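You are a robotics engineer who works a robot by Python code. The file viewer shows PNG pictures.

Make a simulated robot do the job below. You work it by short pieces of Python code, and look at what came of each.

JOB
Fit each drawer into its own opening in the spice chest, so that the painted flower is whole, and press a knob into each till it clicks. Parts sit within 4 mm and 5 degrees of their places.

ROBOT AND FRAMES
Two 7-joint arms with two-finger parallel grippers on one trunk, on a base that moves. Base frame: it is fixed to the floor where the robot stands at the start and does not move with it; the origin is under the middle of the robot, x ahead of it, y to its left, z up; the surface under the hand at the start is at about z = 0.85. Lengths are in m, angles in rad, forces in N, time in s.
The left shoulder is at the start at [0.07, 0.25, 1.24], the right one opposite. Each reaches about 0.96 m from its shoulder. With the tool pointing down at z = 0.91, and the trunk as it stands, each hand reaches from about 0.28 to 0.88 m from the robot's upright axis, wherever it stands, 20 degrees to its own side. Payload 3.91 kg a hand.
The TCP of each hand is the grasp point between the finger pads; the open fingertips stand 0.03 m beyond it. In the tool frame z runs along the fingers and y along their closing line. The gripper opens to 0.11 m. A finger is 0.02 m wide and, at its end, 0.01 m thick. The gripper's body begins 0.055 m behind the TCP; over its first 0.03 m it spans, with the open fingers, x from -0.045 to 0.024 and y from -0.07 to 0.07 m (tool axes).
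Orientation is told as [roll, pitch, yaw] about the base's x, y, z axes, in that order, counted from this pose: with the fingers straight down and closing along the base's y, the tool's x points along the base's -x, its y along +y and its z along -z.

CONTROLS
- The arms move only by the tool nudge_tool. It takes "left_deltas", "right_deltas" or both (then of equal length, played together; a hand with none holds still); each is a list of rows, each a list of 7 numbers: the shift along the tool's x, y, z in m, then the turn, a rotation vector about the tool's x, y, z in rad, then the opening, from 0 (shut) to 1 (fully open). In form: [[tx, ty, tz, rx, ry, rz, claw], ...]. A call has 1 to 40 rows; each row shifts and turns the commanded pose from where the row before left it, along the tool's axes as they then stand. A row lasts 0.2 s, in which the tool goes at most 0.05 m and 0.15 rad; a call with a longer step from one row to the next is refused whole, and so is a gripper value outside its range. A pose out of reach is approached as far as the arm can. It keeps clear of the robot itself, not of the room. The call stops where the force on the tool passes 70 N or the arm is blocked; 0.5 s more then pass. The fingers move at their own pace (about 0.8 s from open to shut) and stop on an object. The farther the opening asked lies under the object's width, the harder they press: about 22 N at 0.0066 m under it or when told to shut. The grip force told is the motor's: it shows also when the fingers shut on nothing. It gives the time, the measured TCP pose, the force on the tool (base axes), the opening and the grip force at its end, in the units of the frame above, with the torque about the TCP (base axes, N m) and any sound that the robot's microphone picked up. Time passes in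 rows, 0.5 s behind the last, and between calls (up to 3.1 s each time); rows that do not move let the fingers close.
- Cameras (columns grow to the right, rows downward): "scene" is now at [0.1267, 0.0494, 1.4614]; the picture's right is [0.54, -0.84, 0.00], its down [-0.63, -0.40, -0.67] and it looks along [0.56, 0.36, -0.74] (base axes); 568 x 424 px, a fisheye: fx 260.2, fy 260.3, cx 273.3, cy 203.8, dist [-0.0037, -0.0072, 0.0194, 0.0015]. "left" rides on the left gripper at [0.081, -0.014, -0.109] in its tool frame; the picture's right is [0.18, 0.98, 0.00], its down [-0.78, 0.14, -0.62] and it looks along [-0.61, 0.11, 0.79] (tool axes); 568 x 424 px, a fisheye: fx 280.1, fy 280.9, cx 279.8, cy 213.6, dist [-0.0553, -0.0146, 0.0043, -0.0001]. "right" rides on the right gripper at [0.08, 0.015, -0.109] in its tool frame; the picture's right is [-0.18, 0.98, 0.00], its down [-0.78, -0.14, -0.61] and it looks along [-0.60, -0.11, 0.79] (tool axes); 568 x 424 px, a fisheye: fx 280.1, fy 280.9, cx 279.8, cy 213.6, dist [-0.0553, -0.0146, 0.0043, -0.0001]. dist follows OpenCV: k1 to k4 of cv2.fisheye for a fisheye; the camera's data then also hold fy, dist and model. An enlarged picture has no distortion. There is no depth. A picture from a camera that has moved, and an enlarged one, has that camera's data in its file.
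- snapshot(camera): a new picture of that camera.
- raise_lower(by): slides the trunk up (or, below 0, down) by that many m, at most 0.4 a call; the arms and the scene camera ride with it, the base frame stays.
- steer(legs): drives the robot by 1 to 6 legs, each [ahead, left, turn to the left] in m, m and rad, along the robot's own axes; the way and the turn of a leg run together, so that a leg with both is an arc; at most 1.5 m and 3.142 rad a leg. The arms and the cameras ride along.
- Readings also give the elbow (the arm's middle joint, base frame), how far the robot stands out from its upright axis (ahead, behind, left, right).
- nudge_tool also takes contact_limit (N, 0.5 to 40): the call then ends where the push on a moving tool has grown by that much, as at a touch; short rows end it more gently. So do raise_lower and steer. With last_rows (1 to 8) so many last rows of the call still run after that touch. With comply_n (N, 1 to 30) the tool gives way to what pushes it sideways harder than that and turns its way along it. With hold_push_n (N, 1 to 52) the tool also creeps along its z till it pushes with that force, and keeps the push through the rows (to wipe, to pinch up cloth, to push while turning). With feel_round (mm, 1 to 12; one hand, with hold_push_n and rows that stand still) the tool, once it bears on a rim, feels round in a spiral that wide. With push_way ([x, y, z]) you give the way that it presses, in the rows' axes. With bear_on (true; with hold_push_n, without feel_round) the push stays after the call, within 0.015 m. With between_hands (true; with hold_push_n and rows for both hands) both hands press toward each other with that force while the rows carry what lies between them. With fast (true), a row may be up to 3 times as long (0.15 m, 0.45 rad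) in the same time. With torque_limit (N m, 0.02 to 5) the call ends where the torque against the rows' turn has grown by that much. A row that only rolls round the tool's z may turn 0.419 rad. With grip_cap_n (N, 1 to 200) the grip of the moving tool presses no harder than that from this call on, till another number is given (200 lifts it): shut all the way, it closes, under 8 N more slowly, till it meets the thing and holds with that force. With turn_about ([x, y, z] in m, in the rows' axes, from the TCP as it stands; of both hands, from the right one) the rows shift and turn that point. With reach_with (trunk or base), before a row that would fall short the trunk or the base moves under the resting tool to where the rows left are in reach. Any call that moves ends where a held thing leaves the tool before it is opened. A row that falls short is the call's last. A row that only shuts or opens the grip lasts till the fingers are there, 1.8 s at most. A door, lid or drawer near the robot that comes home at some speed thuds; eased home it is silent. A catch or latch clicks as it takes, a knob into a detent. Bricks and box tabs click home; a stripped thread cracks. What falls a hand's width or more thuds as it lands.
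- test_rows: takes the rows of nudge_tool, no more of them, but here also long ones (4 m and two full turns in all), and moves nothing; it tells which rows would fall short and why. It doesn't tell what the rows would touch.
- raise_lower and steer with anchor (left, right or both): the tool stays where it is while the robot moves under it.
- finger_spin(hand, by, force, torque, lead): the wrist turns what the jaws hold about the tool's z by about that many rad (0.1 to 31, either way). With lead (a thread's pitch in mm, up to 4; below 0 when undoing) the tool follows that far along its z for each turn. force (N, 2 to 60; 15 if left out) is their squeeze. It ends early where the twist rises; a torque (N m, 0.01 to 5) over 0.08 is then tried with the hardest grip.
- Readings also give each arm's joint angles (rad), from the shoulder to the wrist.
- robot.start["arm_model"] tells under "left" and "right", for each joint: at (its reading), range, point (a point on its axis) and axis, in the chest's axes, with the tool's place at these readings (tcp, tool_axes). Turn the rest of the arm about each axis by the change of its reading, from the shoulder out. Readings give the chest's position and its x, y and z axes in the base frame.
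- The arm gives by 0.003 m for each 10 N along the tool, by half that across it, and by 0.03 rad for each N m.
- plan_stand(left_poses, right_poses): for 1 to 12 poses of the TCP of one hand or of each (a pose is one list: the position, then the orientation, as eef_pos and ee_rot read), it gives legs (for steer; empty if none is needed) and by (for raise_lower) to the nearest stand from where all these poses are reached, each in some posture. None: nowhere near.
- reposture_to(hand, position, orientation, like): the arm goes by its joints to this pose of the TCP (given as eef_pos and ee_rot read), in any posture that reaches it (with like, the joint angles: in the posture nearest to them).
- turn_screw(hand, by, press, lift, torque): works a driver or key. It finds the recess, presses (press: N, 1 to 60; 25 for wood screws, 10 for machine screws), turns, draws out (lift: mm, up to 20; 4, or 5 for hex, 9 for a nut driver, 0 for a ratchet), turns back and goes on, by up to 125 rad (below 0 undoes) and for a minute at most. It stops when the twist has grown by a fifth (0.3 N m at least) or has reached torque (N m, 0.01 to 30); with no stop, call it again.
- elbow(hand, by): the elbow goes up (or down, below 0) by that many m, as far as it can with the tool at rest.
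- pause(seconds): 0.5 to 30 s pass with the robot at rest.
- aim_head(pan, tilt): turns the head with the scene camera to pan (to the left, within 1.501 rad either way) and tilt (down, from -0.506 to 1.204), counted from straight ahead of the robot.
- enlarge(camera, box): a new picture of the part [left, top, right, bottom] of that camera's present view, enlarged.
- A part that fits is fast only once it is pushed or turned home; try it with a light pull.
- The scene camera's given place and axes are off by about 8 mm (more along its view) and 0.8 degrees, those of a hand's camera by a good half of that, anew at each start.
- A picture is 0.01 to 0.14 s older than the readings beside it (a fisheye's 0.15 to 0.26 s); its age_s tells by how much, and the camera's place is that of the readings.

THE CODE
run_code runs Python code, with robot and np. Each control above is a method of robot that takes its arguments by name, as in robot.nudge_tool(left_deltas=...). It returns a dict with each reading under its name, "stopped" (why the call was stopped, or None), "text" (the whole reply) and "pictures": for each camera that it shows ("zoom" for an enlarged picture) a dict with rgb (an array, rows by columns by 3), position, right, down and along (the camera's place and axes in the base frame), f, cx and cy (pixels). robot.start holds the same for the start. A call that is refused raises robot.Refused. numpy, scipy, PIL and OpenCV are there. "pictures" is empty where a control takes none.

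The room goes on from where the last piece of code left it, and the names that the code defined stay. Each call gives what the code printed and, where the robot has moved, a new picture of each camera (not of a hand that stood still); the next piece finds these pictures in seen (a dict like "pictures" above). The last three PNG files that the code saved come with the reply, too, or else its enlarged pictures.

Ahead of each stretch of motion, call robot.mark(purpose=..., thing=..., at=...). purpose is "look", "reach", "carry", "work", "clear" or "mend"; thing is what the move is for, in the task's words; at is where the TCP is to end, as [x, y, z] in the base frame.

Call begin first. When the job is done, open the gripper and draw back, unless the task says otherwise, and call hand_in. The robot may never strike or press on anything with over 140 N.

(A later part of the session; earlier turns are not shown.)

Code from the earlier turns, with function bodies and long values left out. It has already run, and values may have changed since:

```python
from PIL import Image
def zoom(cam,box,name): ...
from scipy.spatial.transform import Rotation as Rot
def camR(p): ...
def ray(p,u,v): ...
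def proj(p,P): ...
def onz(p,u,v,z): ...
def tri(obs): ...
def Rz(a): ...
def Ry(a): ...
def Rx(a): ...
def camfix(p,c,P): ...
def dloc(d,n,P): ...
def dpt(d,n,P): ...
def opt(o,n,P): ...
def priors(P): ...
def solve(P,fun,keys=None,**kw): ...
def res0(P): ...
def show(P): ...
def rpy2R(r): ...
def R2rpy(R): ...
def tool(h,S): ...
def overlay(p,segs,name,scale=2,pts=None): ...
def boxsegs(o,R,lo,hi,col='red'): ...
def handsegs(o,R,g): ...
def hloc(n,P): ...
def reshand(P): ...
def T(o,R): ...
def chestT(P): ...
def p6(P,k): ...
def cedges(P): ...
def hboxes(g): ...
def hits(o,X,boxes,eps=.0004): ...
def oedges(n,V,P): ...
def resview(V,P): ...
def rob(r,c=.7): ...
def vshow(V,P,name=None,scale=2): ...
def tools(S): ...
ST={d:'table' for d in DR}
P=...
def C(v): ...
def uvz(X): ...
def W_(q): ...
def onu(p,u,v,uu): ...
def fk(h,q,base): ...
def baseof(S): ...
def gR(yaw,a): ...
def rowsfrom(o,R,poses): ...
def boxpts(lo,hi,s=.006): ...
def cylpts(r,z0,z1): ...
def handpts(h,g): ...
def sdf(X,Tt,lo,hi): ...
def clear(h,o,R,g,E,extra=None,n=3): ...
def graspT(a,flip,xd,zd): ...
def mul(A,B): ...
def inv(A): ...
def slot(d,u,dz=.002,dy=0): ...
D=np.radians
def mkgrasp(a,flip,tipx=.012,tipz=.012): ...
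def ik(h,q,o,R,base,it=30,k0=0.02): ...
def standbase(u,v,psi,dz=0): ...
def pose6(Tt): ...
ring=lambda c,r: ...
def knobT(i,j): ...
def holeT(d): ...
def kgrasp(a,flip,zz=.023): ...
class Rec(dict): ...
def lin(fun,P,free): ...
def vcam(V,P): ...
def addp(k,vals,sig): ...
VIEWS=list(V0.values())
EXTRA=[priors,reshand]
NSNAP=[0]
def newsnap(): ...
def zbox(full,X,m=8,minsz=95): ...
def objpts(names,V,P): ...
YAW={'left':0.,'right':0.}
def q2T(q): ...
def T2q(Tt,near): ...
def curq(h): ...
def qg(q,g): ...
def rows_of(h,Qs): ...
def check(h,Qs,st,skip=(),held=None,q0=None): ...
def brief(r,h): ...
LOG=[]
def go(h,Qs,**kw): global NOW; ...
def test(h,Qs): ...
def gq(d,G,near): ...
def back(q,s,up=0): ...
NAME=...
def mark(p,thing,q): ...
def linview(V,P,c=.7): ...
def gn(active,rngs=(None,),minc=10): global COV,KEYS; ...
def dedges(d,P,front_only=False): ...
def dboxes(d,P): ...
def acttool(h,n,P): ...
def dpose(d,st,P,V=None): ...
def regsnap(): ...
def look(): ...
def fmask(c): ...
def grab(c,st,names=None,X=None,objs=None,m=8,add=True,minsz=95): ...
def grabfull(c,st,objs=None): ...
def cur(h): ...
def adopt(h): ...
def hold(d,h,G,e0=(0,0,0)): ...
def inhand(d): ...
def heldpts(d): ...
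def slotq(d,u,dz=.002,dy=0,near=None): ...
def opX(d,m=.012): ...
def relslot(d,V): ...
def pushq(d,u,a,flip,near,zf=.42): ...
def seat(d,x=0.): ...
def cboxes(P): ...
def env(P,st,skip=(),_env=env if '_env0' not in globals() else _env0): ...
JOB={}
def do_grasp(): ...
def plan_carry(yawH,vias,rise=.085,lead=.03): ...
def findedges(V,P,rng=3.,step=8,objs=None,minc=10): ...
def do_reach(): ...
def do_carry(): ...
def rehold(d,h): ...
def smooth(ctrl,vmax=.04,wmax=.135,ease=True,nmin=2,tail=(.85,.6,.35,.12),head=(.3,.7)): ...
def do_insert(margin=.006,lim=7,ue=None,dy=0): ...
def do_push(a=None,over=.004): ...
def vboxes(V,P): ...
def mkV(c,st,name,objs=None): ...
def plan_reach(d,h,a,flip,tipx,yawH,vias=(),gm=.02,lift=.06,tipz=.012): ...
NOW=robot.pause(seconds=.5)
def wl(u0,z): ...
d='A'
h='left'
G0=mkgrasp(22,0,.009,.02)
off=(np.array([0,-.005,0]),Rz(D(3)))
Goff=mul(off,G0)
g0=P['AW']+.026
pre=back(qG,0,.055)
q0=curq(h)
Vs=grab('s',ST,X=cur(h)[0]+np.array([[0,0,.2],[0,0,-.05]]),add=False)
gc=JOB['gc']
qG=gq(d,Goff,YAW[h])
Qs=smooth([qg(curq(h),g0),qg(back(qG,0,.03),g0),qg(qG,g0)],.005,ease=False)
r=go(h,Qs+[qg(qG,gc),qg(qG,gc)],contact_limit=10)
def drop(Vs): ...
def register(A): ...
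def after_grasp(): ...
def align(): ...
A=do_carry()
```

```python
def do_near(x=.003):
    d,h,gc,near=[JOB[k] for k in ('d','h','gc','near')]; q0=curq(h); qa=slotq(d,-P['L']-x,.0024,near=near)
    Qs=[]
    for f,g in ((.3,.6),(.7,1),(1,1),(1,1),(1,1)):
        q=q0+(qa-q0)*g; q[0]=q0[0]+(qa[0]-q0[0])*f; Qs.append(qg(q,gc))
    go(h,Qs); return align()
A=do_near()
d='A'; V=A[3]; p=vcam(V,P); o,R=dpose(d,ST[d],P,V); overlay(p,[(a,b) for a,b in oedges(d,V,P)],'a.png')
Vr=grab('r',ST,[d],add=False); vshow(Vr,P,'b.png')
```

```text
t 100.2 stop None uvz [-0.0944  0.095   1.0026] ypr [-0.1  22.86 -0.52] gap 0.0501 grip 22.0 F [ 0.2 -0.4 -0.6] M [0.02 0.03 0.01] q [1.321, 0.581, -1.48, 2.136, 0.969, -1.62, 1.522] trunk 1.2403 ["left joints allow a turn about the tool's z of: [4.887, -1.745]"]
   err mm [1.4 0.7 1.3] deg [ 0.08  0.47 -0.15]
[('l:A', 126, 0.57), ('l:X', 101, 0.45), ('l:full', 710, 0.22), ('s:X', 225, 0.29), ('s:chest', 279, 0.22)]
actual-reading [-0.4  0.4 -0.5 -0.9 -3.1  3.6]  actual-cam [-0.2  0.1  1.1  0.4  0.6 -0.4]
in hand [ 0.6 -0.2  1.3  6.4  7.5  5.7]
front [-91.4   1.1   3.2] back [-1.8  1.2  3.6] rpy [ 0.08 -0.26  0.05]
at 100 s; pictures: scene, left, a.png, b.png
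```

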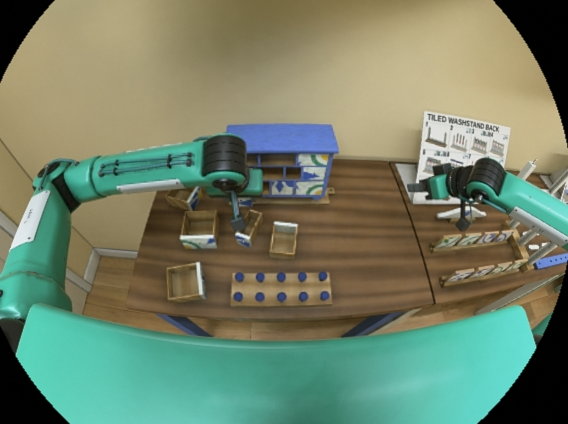

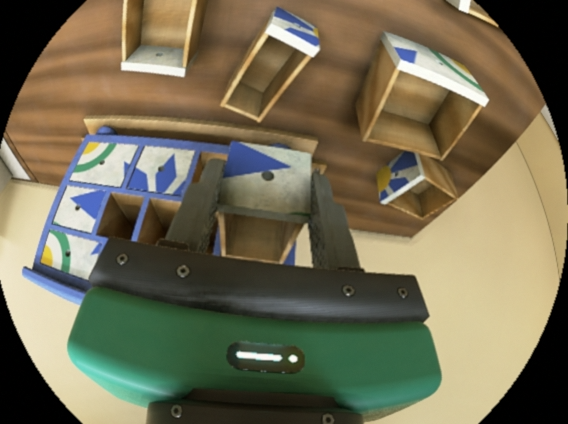

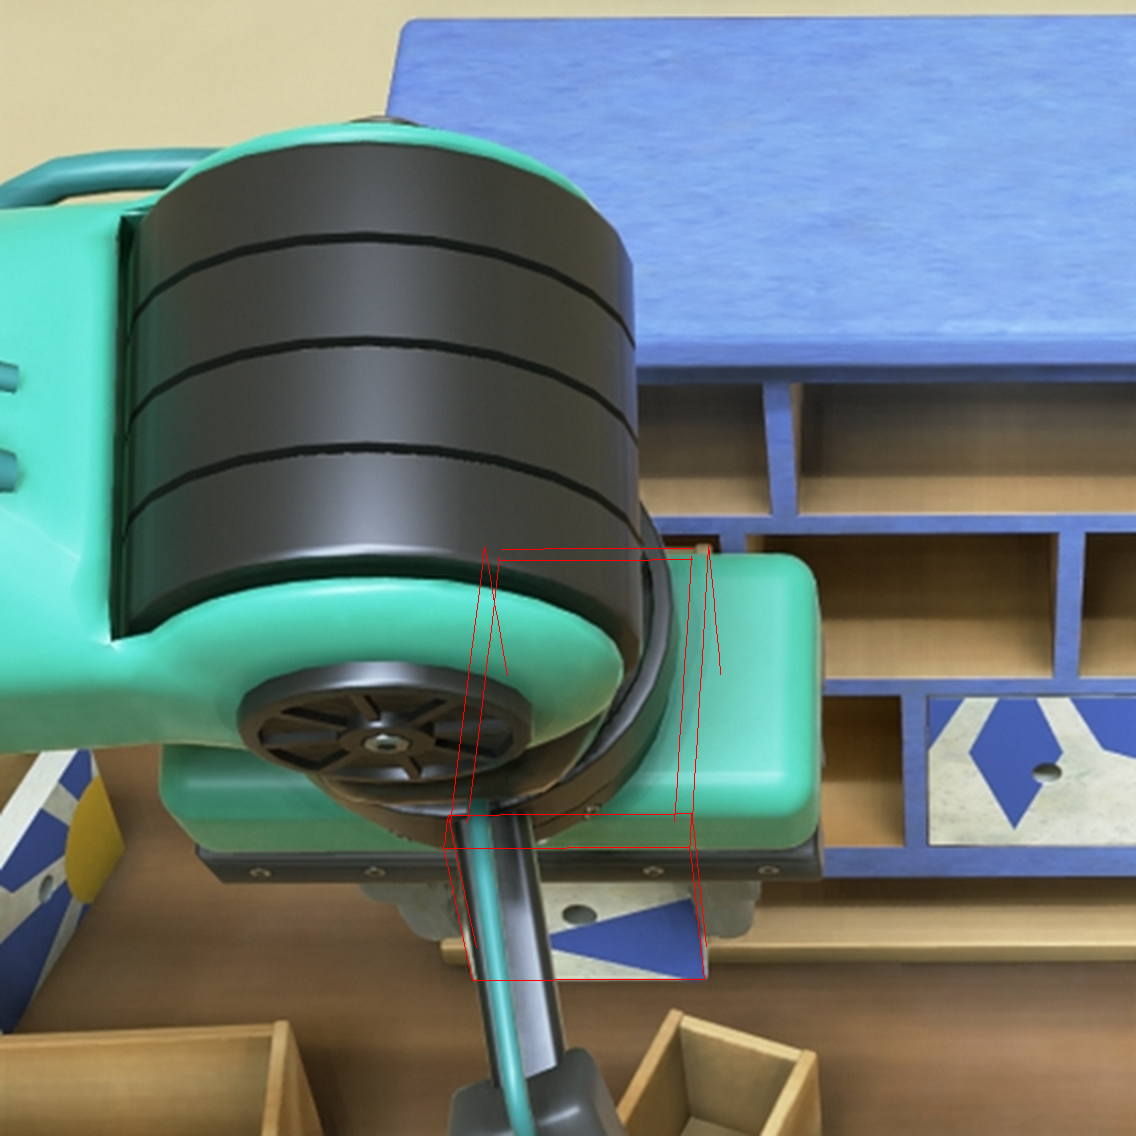

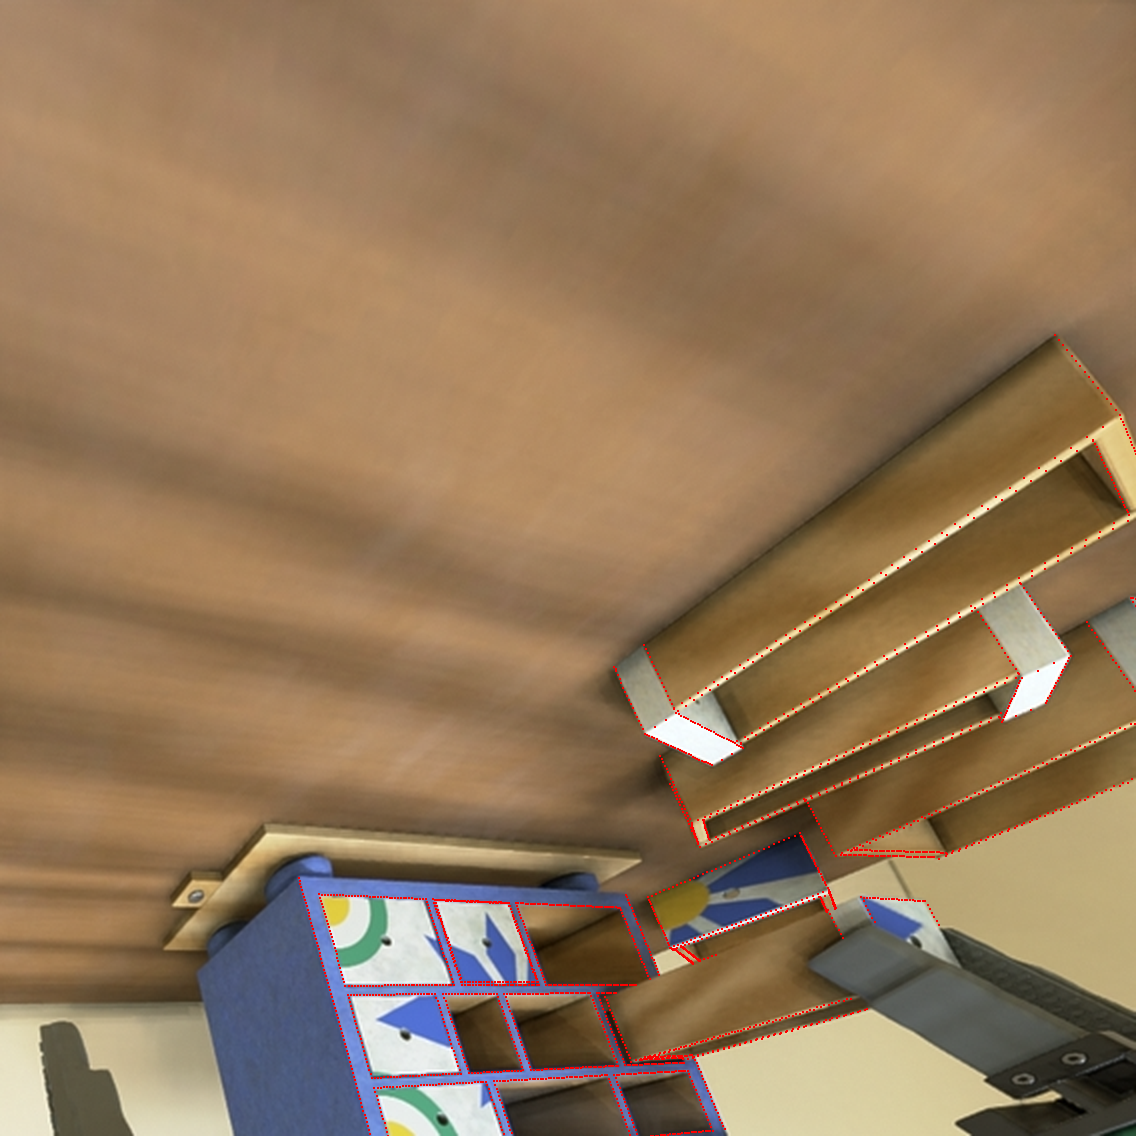

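```python
r=do_insert(ue=-.031,dy=.0005)
```

```text
ue -0.031 [(3.5, 'motor', 'top', 1)]
t 103.6 stop None uvz [-0.0341  0.0962  1.001 ] ypr [-0.22 22.4  -0.29] gap 0.0501 grip 21.7 F [-1.1 -0.4  2.4] M [-0.   -0.01 -0.02] q [1.332, 0.557, -1.468, 1.957, 0.99, -1.546, 1.388] trunk 1.243 ["left joints allow a turn about the tool's z of: [4.712, -2.094]"]
   err mm [0.1 1.4 0.8] deg [-0.05 -0.03  0.11]
at 104 s; pictures: scene, left
```

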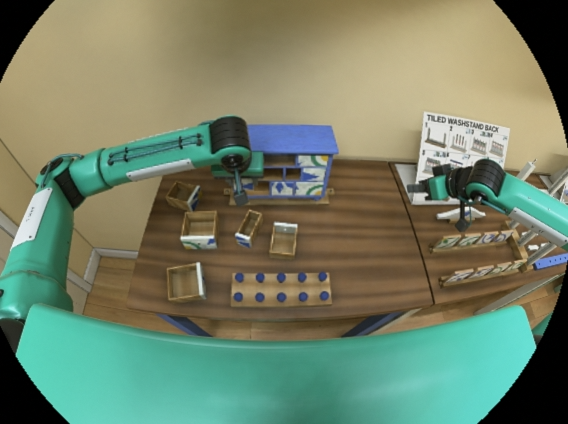

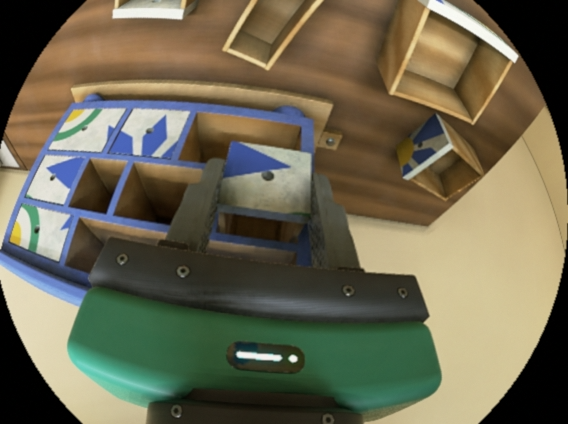

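```python
EST={}; PRIOR={}
def blend(pr,M,mp,mr):
    Tt,sp,sr=pr; kp=sp**2/(sp**2+mp**2); kr=sr**2/(sr**2+mr**2)
    return (Tt[0]+kp*(M[0]-Tt[0]),Rot.from_rotvec(kr*Rot.from_matrix(M[1]@Tt[1].T).as_rotvec()).as_matrix()@Tt[1]),sp*np.sqrt(1-kp),sr*np.sqrt(1-kr)
for h_ in ('left','right'): EST[h_]=(tool(h_,NOW),.0012,.004)
EST['left']=blend((q2T(LOG[-1][1]),.001,.004),tool('left',NOW),.0015,.005)
def cur(h): return EST[h][0]
def go(h,Qs,**kw):
    global NOW
    T0,sp,sr=EST[h]; r=robot.nudge_tool(**{h+'_deltas':rows_of(h,Qs)},**kw); NOW=r; LOG.append((h,Qs[-1],r)); M=tool(h,r); qe=Qs[-1]
    if r['stopped']:
        j=int(np.argmin([np.linalg.norm(q2T(q)[0]-M[0])+.2*Rot.from_matrix(q2T(q)[1].T@M[1]).magnitude() for q in Qs])); qe=Qs[j]; sp=.003; sr=max(sr,.003)
    Te=q2T(qe); YAW[h]=qe[3]; PRIOR[h]=(Te,np.sqrt(sp**2+(sr*np.linalg.norm(Te[0]-T0[0]))**2+.0002**2),np.hypot(sr,.0007))
    EST[h]=blend(PRIOR[h],M,.0014,.006)
    q=T2q(M,YAW[h]); extra=[l for l in r['text'].split('\n') if not any(l.startswith(x) for x in ('left','right','time','trunk','robot x','stands','chest ','head pan','stopped'))]
    print('t',r['time'],'stop',(r['stopped'] or '')[:75],'| uvz',q[:3],'ypr',np.degrees(q[3:]).round(1),'gap',r[h+'_finger_gap'],'grip',r[h+'_gripper_force'],'F',(np.array(r[h+'_force'])@chestT(P)[1]).round(1),'q',np.round(r[h+'_joint angles'],2),extra)
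    e=q-Qs[-1][:6]; print('   err mm',(e[:3]*1e3).round(1),'deg',np.degrees(e[3:]).round(2)); return r
def adopt(h):
    M=acttool(h,NSNAP[0],P); Te,sp,sr=PRIOR[h]; EST[h]=blend((Te,max(sp,.0009),max(sr,.003)),M,.0006,.004)
    a=T2q(M,YAW[h]); print('actual-reading',((a-T2q(tool(h,NOW),YAW[h]))*1e3).round(1),' actual-aim',((a-T2q(Te,YAW[h]))*1e3).round(1))
def do_push(a=None,over=.004):
    d,h,near,flip,ue=[JOB[k] for k in ('d','h','near','flip','ue')]; a=a or JOB['a']
    go_=min(.11,P[d+'W']+.013); g2=max(.006,P[d+'W']-.038)
    seat(d,ue); q0=curq(h); qb=pushq(d,ue-.006,a,flip,near)
    Qs=[qg(q0,go_)]+smooth([qg(q0,go_),qg(qb,go_)],.02,ease=False)+[qg(qb,g2)]
    c=check(h,Qs,ST); print(c); assert c[0][0]>1
    c2=clear(h,*q2T(pushq(d,0,a,flip,near)),g2,env(P,ST,[d]),n=4); print(c2)
    assert all(x[0]>4 for x in c2 if x[1:]!=('fing','chest'))
    mark('work',NAME[d],pushq(d,0,a,flip,near)); go(h,Qs)
    q1=curq(h); qe=pushq(d,over,a,flip,near); n1=int(np.ceil((qe[0]-.008-q1[0])/.0048))
    fs=np.r_[np.linspace(0,1-.008/(qe[0]-q1[0]),n1+1)[1:],1-np.array([.006,.004,.002,0])/(qe[0]-q1[0])]
    r=go(h,[qg(q1+(qe-q1)*f,g2) for f in fs],contact_limit=6); seat(d,0.)
    look(); V=grab(h[0],ST,X=opX(d),add=False); Image.fromarray(V['pic']['rgb']).save('a.png'); return r
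r=do_push(38)
plan_reach('F','left',5,1,.004,-8,[(-.09,.09,1.0,.15),(-.11,0,.99,.85)],gm=.018,tipz=.011); print(np.array(JOB['Qs'])[:,:5])
```

```text
[(3.7, 'motor', 'top', 0), (5.4, 'fing', 'A', 1)]
[(-0.4, 'fing', 'chest'), (13.6, 'motor', 'top'), (24.8, 'motor', 'chest'), (31.4, 'body', 'top')]
t 105.8 stop  | uvz [-0.0628  0.0927  0.9902] ypr [-0.1 37.4 -0.1] gap 0.0121 grip 0.2 F [ 0.5  0.9 -0.2] q [ 1.3   0.58 -1.58  2.14  0.64 -1.57  1.58] []
   err mm [ 0.2 -1.1  1.1] deg [-0.11 -0.59 -0.06]
t 108.6 stop stopped in row 11 (left hand): the force on the tool changed by as much as  | uvz [-0.0272  0.0938  0.9871] ypr [-0.1 37.8  0.1] gap 0.0121 grip 0.1 F [ 0.5 -0.6  0.4] q [ 1.3   0.57 -1.56  2.04  0.65 -1.51  1.51] []
   err mm [-5.2 -0.1 -2. ] deg [-0.05 -0.18  0.11]
10 rows [(23.3, 'fing', 'A', 0), (26.7, 'motor', 'top', 8)]
 grasp [(10.6, 'fing', 'E'), (25.7, 'wrist', 'top'), (36.7, 'motor', 'chest')]
every row is in reach
[[-0.0374  0.0929  0.9894 -0.0038  0.6426]
 [-0.0604  0.0877  0.9934 -0.0152  0.5806]
 [-0.0845  0.0735  0.9963 -0.0359  0.467 ]
 [-0.0965  0.056   0.996  -0.0567  0.3531]
 [-0.1017  0.0368  0.9937 -0.0774  0.2393]
 [-0.1038  0.0177  0.9875 -0.0982  0.1254]
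 [-0.1028  0.0021  0.9768 -0.1159  0.0287]
 [-0.0993 -0.0083  0.9641 -0.1283 -0.0396]
 [-0.0957 -0.0136  0.954  -0.1351 -0.0765]
 [-0.0943 -0.015   0.9504 -0.137  -0.0873]]
at 109 s; pictures: scene, left, a.png
```

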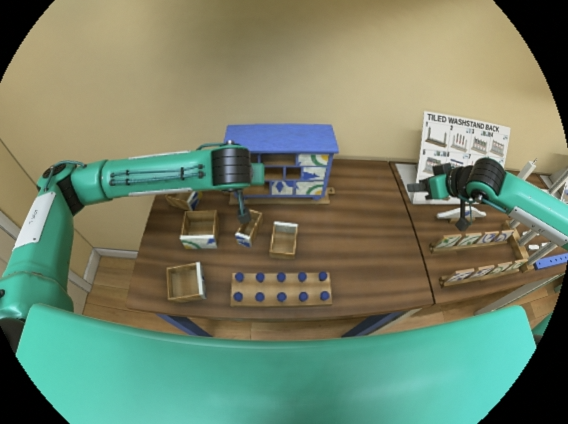

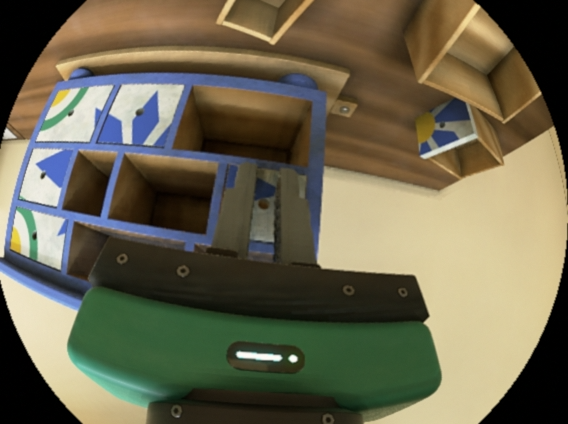

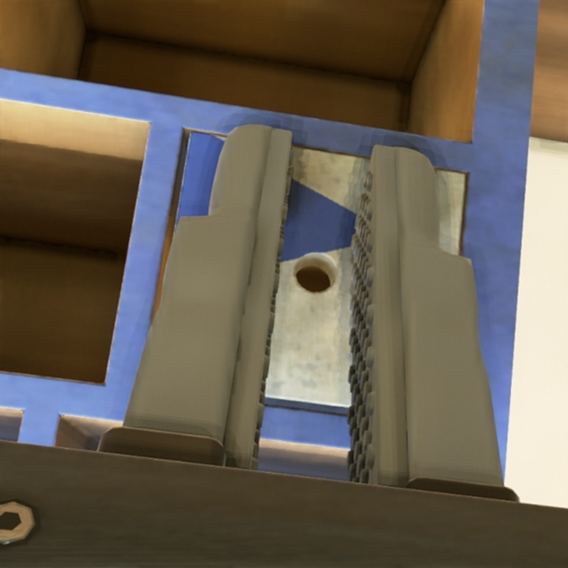

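```python
plan_reach('F','left',7,1,.008,-8,[(-.09,.09,1.0,.15),(-.115,0,.99,.85)],gm=.018,tipz=.011,lift=.05)
A=do_reach(); vshow(A[1],P,'a.png')
```

```text
10 rows [(24.4, 'fing', 'A', 0), (24.8, 'fing', 'E', 8), (47.6, 'motor', 'top', 5)]
 grasp [(11.2, 'fing', 'E'), (22.2, 'wrist', 'top'), (34.7, 'wrist', 'chest')]
every row is in reach
t 111.1 stop  | uvz [-0.0967 -0.0138  0.9422] ypr [-7.7 -7.  -0.3] gap 0.0801 grip 0.1 F [-0.1 -0.3  0.6] q [ 1.24  0.26 -1.44  1.66  1.37 -1.67  1.26] []
   err mm [0.6 0.8 1.9] deg [ 0.12  0.01 -0.34]
[('l:F', 130, 0.76), ('l:full', 428, 0.22)]
actual-reading [ 0.1  0.7  0.4 -0.4 -1.2  2. ]  actual-aim [ 0.7  1.5  2.3  1.7 -1.  -4. ]
at 111 s; pictures: scene, left, a.png
```

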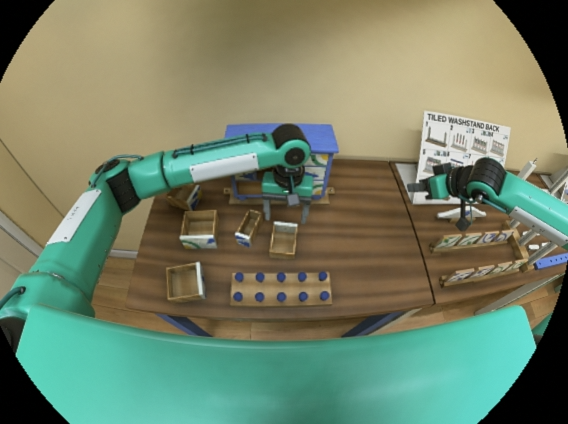

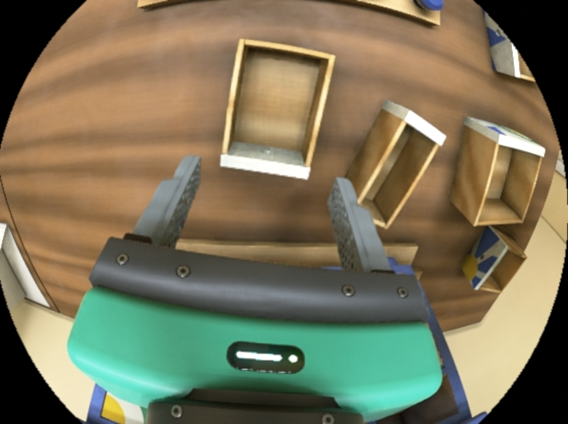

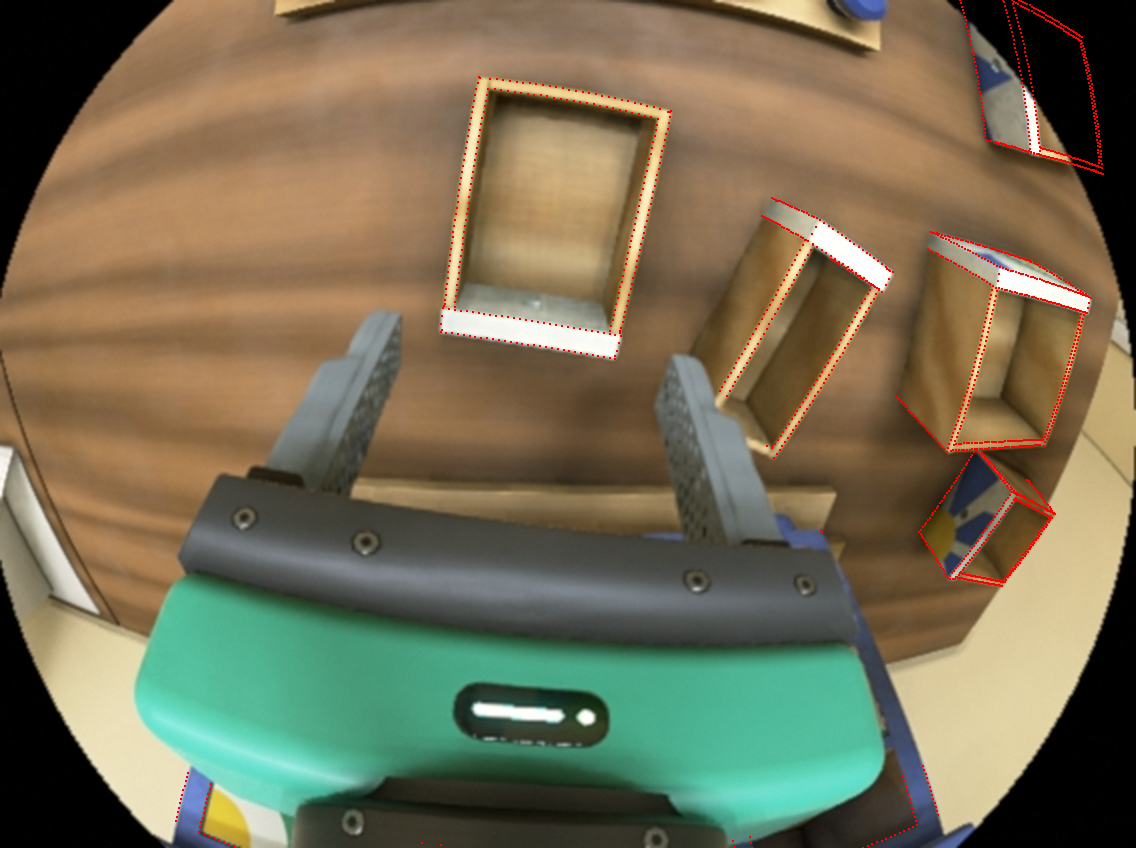

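```python
A=do_grasp(); vshow(A[0],P,'a.png',1)
plan_carry(-180,[(-.135,.05,1.04,.6)],rise=.10,lead=.025); print(np.array(JOB['Qs'])[::2,:4])
```

```text
[(8.7, 'fing', 'F', 2), (22.0, 'fing', 'E', 0)]
t 113.6 stop  | uvz [-0.0972 -0.0161  0.8895] ypr [-7.7 -7.2 -0.2] gap 0.062 grip 22.0 F [-0.  -0.1  0. ] q [ 1.18  0.25 -1.5   1.61  1.31 -1.6   1.23] []
   err mm [ 0.  -1.5 -0.8] deg [ 0.18 -0.16 -0.17]
[('l:F', 123, 0.54), ('l:full', 399, 0.19), ('s:F', 230, 0.11), ('s:chest', 58, 0.22)]
actual-reading [ 0.7  1.1  0.3 -0.1  0.7  1.3]  actual-aim [ 0.7 -0.4 -0.4  2.9 -2.1 -1.7]
in hand [ 0.8  0.2  0.5 -1.2  6.2 -5.3]
27 rows [(9.3, 'held', 'top', 26), (22.5, 'wrist', 'top', 0), (23.7, 'fing', 'E', 0), (27.1, 'motor', 'top', 2)]
every row is in reach
[[-0.0968 -0.0148  0.9015 -0.139 ]
 [-0.1001 -0.0091  0.9611 -0.2967]
 [-0.1057  0.0003  0.9917 -0.5568]
 [-0.1112  0.0097  1.0072 -0.8169]
 [-0.1167  0.019   1.0161 -1.077 ]
 [-0.1217  0.0283  1.023  -1.3371]
 [-0.1257  0.0375  1.0292 -1.5971]
 [-0.1285  0.0465  1.0347 -1.8572]
 [-0.1299  0.0552  1.0392 -2.1173]
 [-0.1295  0.0638  1.0426 -2.3774]
 [-0.1268  0.072   1.0447 -2.6375]
 [-0.1207  0.0801  1.0464 -2.8976]
 [-0.1093  0.0861  1.0476 -3.0861]
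 [-0.0963  0.0876  1.048  -3.1365]]
at 114 s; pictures: scene, left, a.png
```

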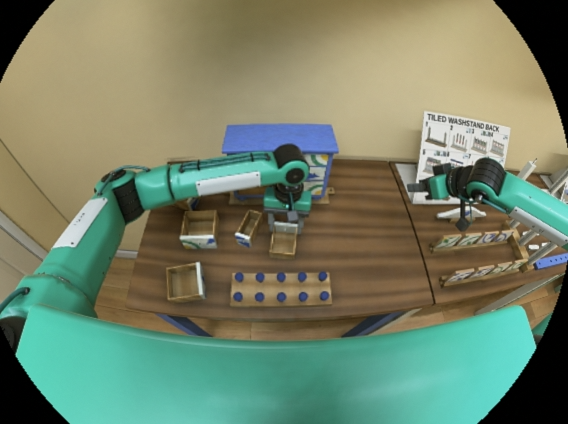

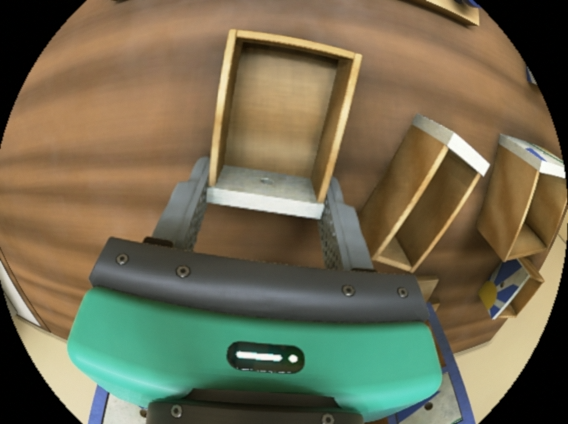

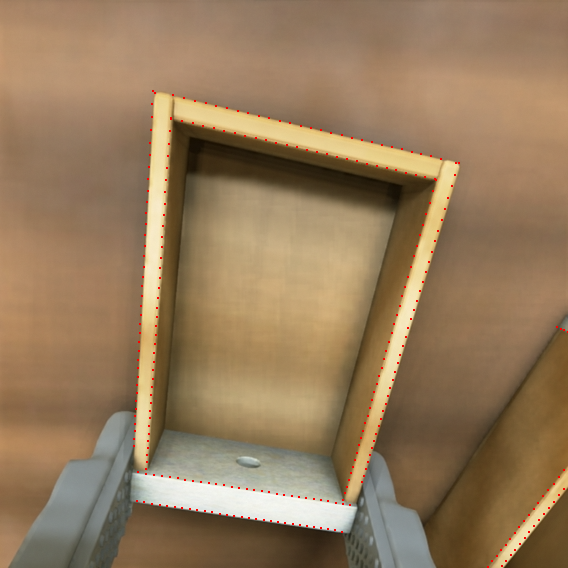

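```python
A=do_carry(); vshow(A[1],P,'a.png'); vshow(A[2],P,'b.png')
```

```text
t 119.5 stop  | uvz [-0.0941  0.0856  1.0478] ypr [-179.7   -7.4   -0.2] gap 0.062 grip 21.8 F [ 0.8  0.6 -0.4] q [ 1.53  0.54 -1.53  2.    1.41 -1.59 -1.67] []
   err mm [ 2.3 -2.  -0.2] deg [ 0.04 -0.09 -0.1 ]
[('l:F', 191, 0.48), ('l:X', 296, 0.2), ('l:full', 344, 0.21), ('s:X', 193, 0.42), ('s:chest', 266, 0.23)]
actual-reading [ 0.6 -0.  -0.   1.2  2.2  0.5]  actual-aim [ 2.8 -2.  -0.2  1.8  0.5 -1.3]
in hand [ 0.7  0.2  0.6  0.2  6.5 -5.7]
front [-96.9  -2.    2.1] back [-7.3 -1.9  2. ] rpy [0.15 0.05 0.09]
at 120 s; pictures: scene, left, a.png, b.png
```

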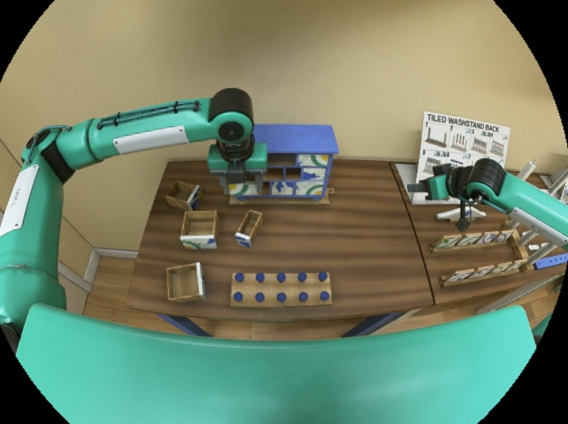

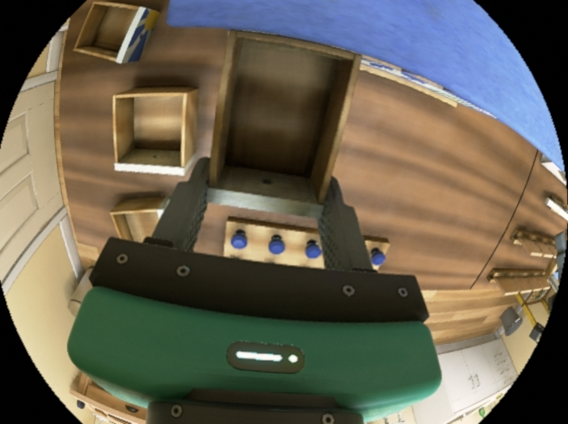

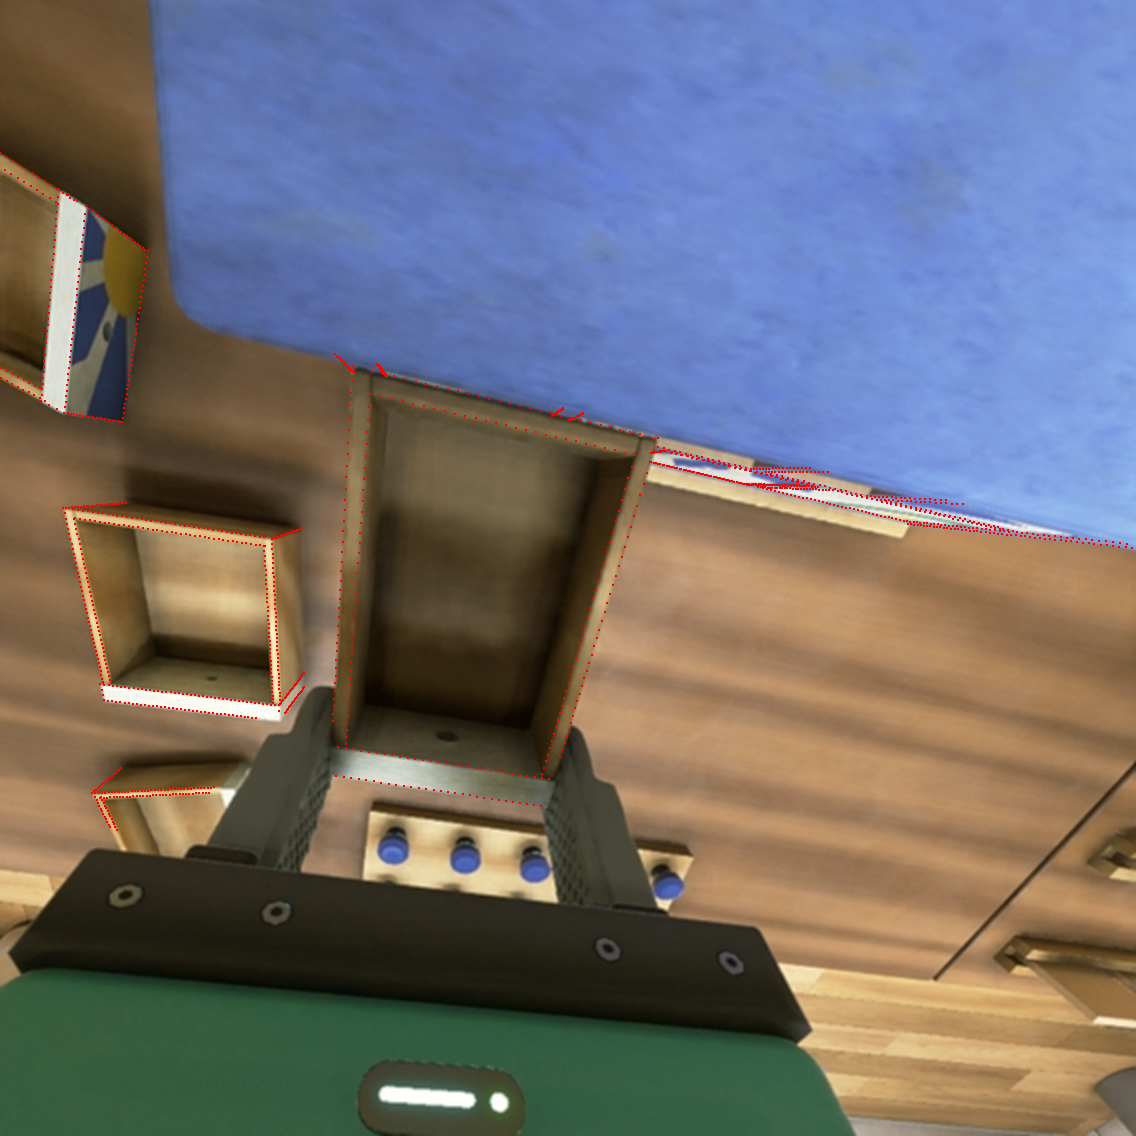

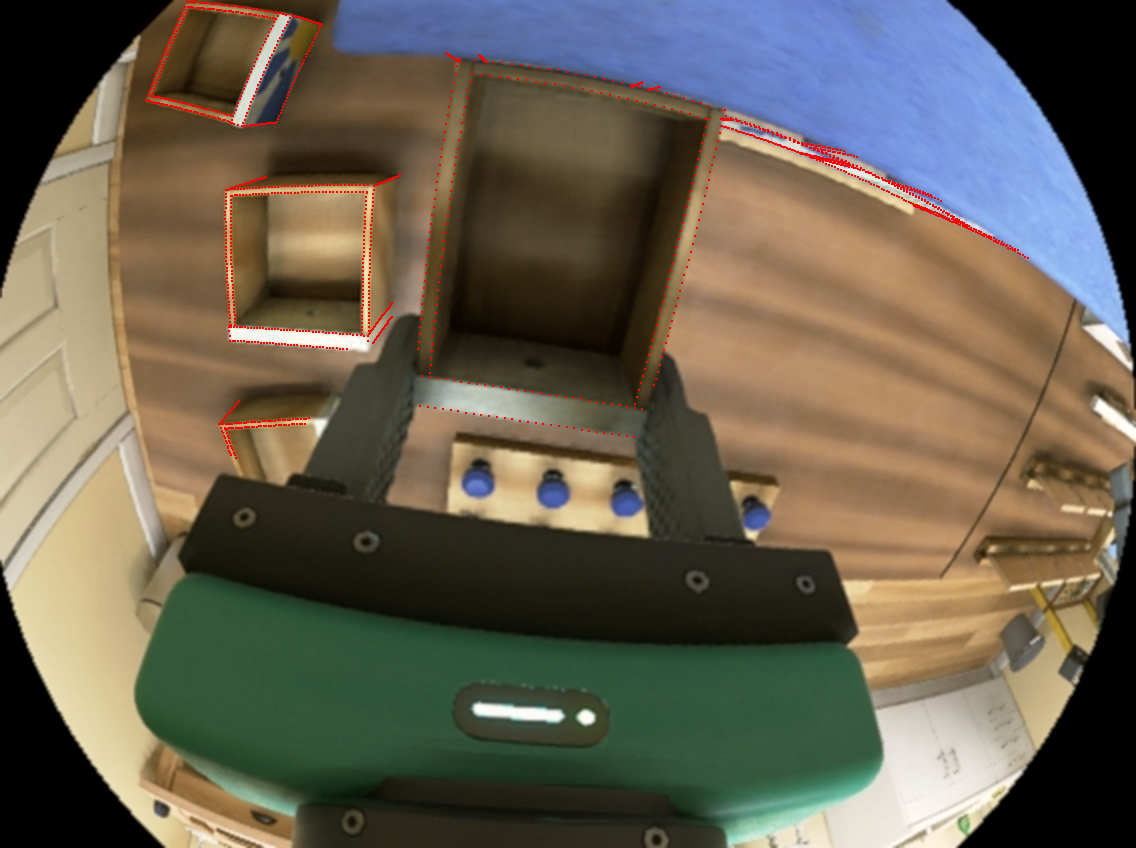

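```python
A=do_near(.0035); vshow(A[3],P,'a.png')
```

```text
t 120.6 stop  | uvz [-0.0908  0.0882  1.049 ] ypr [-179.6   -7.4   -0.2] gap 0.062 grip 21.7 F [-0.2  0.7 -0.3] q [ 1.53  0.55 -1.53  1.99  1.42 -1.59 -1.68] []
   err mm [-1.   0.5  0.9] deg [ 0.06 -0.08 -0.18]
[('l:F', 163, 0.57), ('l:X', 264, 0.18), ('l:full', 324, 0.21), ('s:X', 198, 0.41), ('s:chest', 271, 0.25)]
actual-reading [ 1.5 -0.9 -0.2  2.   1.2  0.4]  actual-aim [ 0.5 -0.4  0.7  3.1 -0.1 -2.8]
in hand [ 0.7  0.2  0.7  0.8  6.8 -5.7]
front [-92.6  -0.4   3.1] back [-3.  -0.1  3.1] rpy [0.19 0.01 0.2 ]
at 121 s; pictures: scene, left, a.png
```

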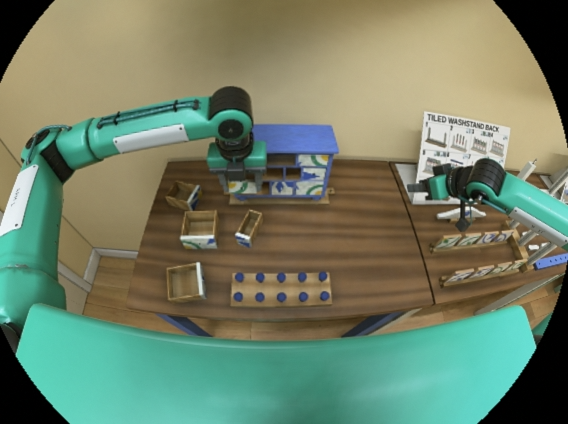

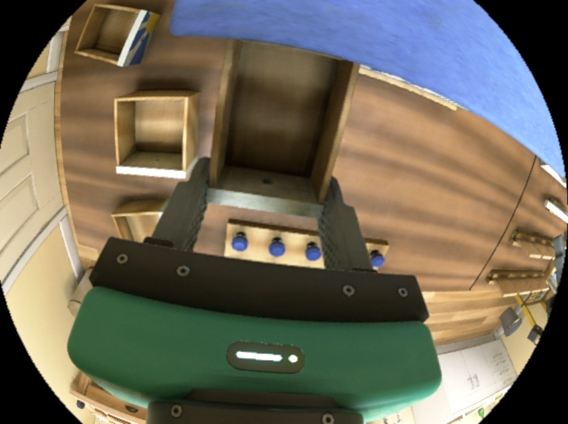

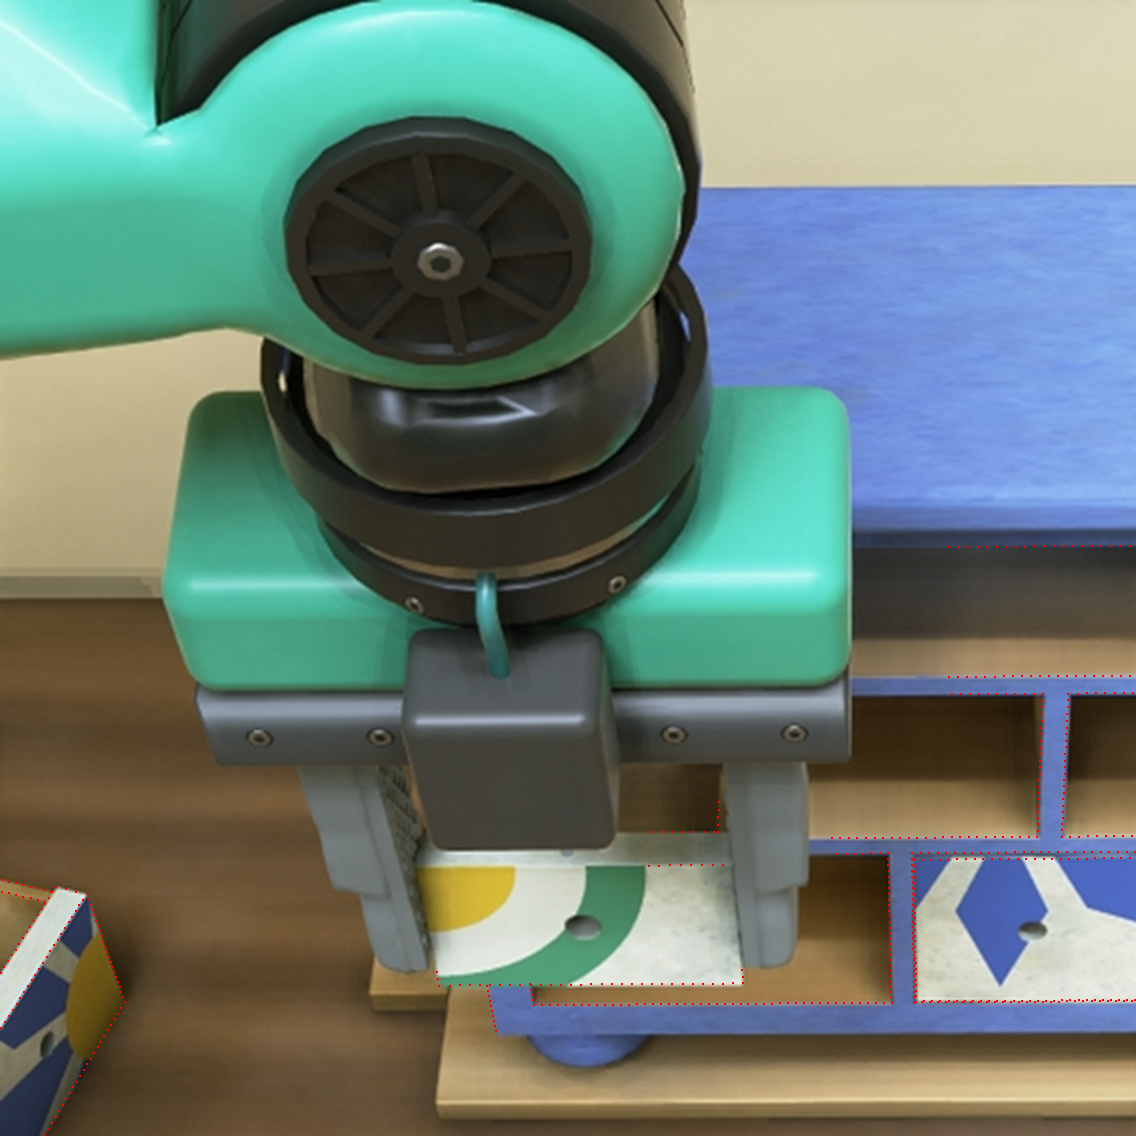

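```python
r=do_insert(ue=-.029)
```

```text
ue -0.029 [(6.3, 'fing', 'top', 1)]
t 124.2 stop  | uvz [-0.0265  0.0894  1.0463] ypr [-179.6   -7.4   -0.1] gap 0.062 grip 21.9 F [-0.6  0.2  0.6] q [ 1.53  0.51 -1.54  1.79  1.41 -1.56 -1.84] []
   err mm [-0.9  1.6 -0.7] deg [ 0.05 -0.06 -0.16]
at 124 s; pictures: scene, left
```

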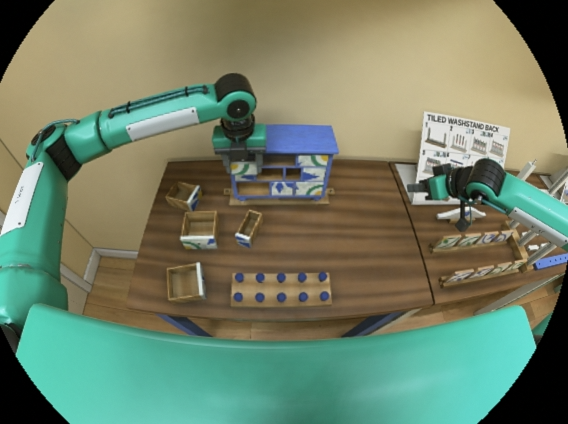

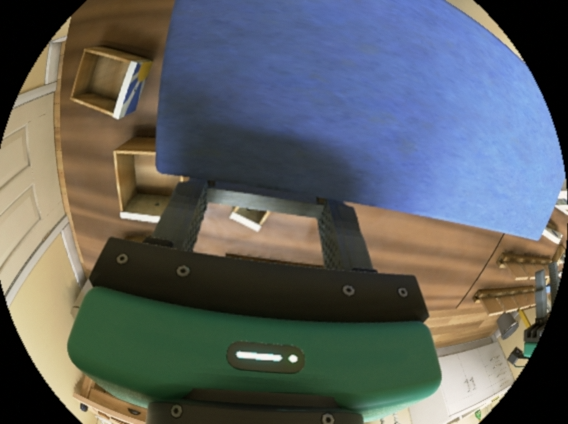

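```python
r=do_push(32)
plan_reach('E','left',32,1,.012,-200,[(-.09,.09,1.035,.1),(-.14,.098,1.0,.9)]); print(np.array(JOB['Qs'])[:,:5])
```

```text
[(5.6, 'fing', 'F', 5)]
[(-0.4, 'fing', 'chest'), (8.2, 'fing', 'top'), (19.5, 'fing', 'A'), (41.3, 'body', 'top')]
t 126.6 stop  | uvz [-0.0599  0.0898  1.0406] ypr [-180.1  -31.7   -0.3] gap 0.0245 grip 0.0 F [-0.3  0.   0.4] q [ 1.53  0.56 -1.64  2.11  0.94 -1.52 -1.54] []
   err mm [-0.9  1.9 -0.5] deg [-0.07  0.26 -0.34]
t 129.6 stop stopped in row 11 (left hand): the force on the tool changed by as much as  | uvz [-0.0235  0.0885  1.0419] ypr [-180.1  -31.7   -0.3] gap 0.0245 grip 0.1 F [ 0.7 -0.1 -0.2] q [ 1.53  0.55 -1.63  2.01  0.95 -1.48 -1.62] []
   err mm [-3.6  0.6  0.8] deg [-0.07  0.26 -0.34]
8 rows [(22.5, 'fing', 'F', 0), (23.9, 'fing', 'E', 6), (79.2, 'fing', 'A', 2)]
 grasp [(17.6, 'fing', 'C'), (25.4, 'body', 'C'), (32.2, 'motor', 'k04')]
every row is in reach
[[-0.0346  0.0887  1.0405 -3.1488 -0.5575]
 [-0.06    0.0896  1.0367 -3.1737 -0.5576]
 [-0.0955  0.0918  1.0273 -3.2433 -0.5578]
 [-0.1222  0.0952  1.0113 -3.3644 -0.5581]
 [-0.1376  0.0978  0.9853 -3.4536 -0.5584]
 [-0.1434  0.0989  0.964  -3.4877 -0.5585]
 [-0.1454  0.0994  0.9513 -3.4999 -0.5585]
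 [-0.146   0.0995  0.9469 -3.5032 -0.5585]]
at 130 s; pictures: scene, left, a.png
```

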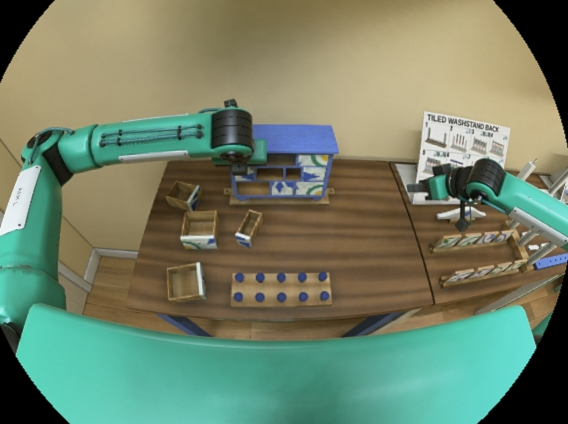

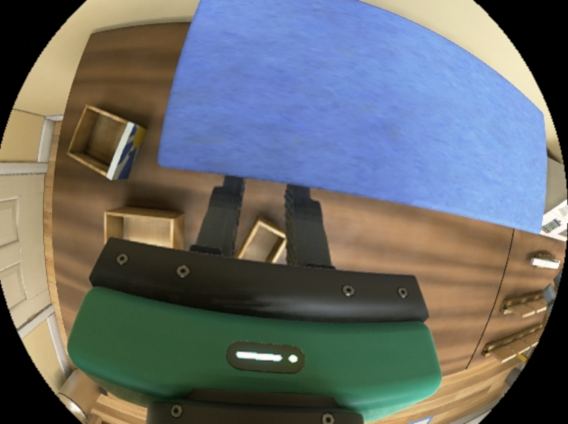

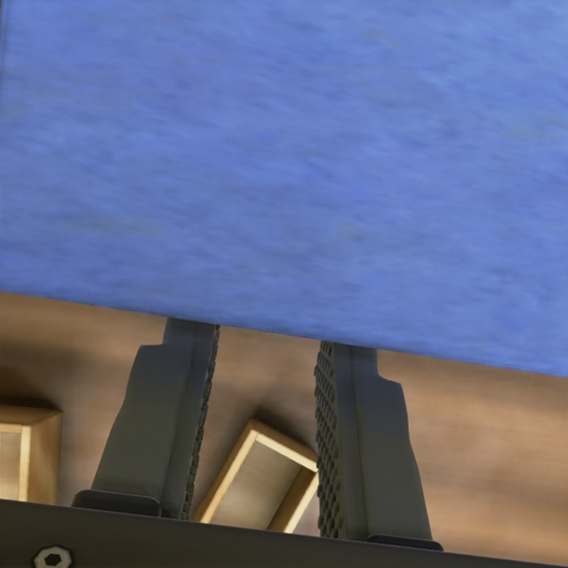

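```python
A=do_reach(); vshow(A[1],P,'a.png')
```

```text
t 131.6 stop  | uvz [-0.1463  0.0996  0.9466] ypr [-200.9  -31.9   -0.3] gap 0.0585 grip 0.1 F [ 0.1 -0.   0.4] q [ 1.36  0.68 -1.8   2.31  0.64 -1.32 -1.7 ] []
   err mm [-0.4  0.1 -0.3] deg [-0.15  0.09 -0.34]
[('l:E', 125, 1.33), ('l:full', 326, 0.16)]
actual-reading [ 1.7 -1.1 -0.5 -0.4 -1.7  2.1]  actual-aim [ 1.3 -1.  -0.8 -3.1 -0.2 -3.9]
at 132 s; pictures: scene, left, a.png
```

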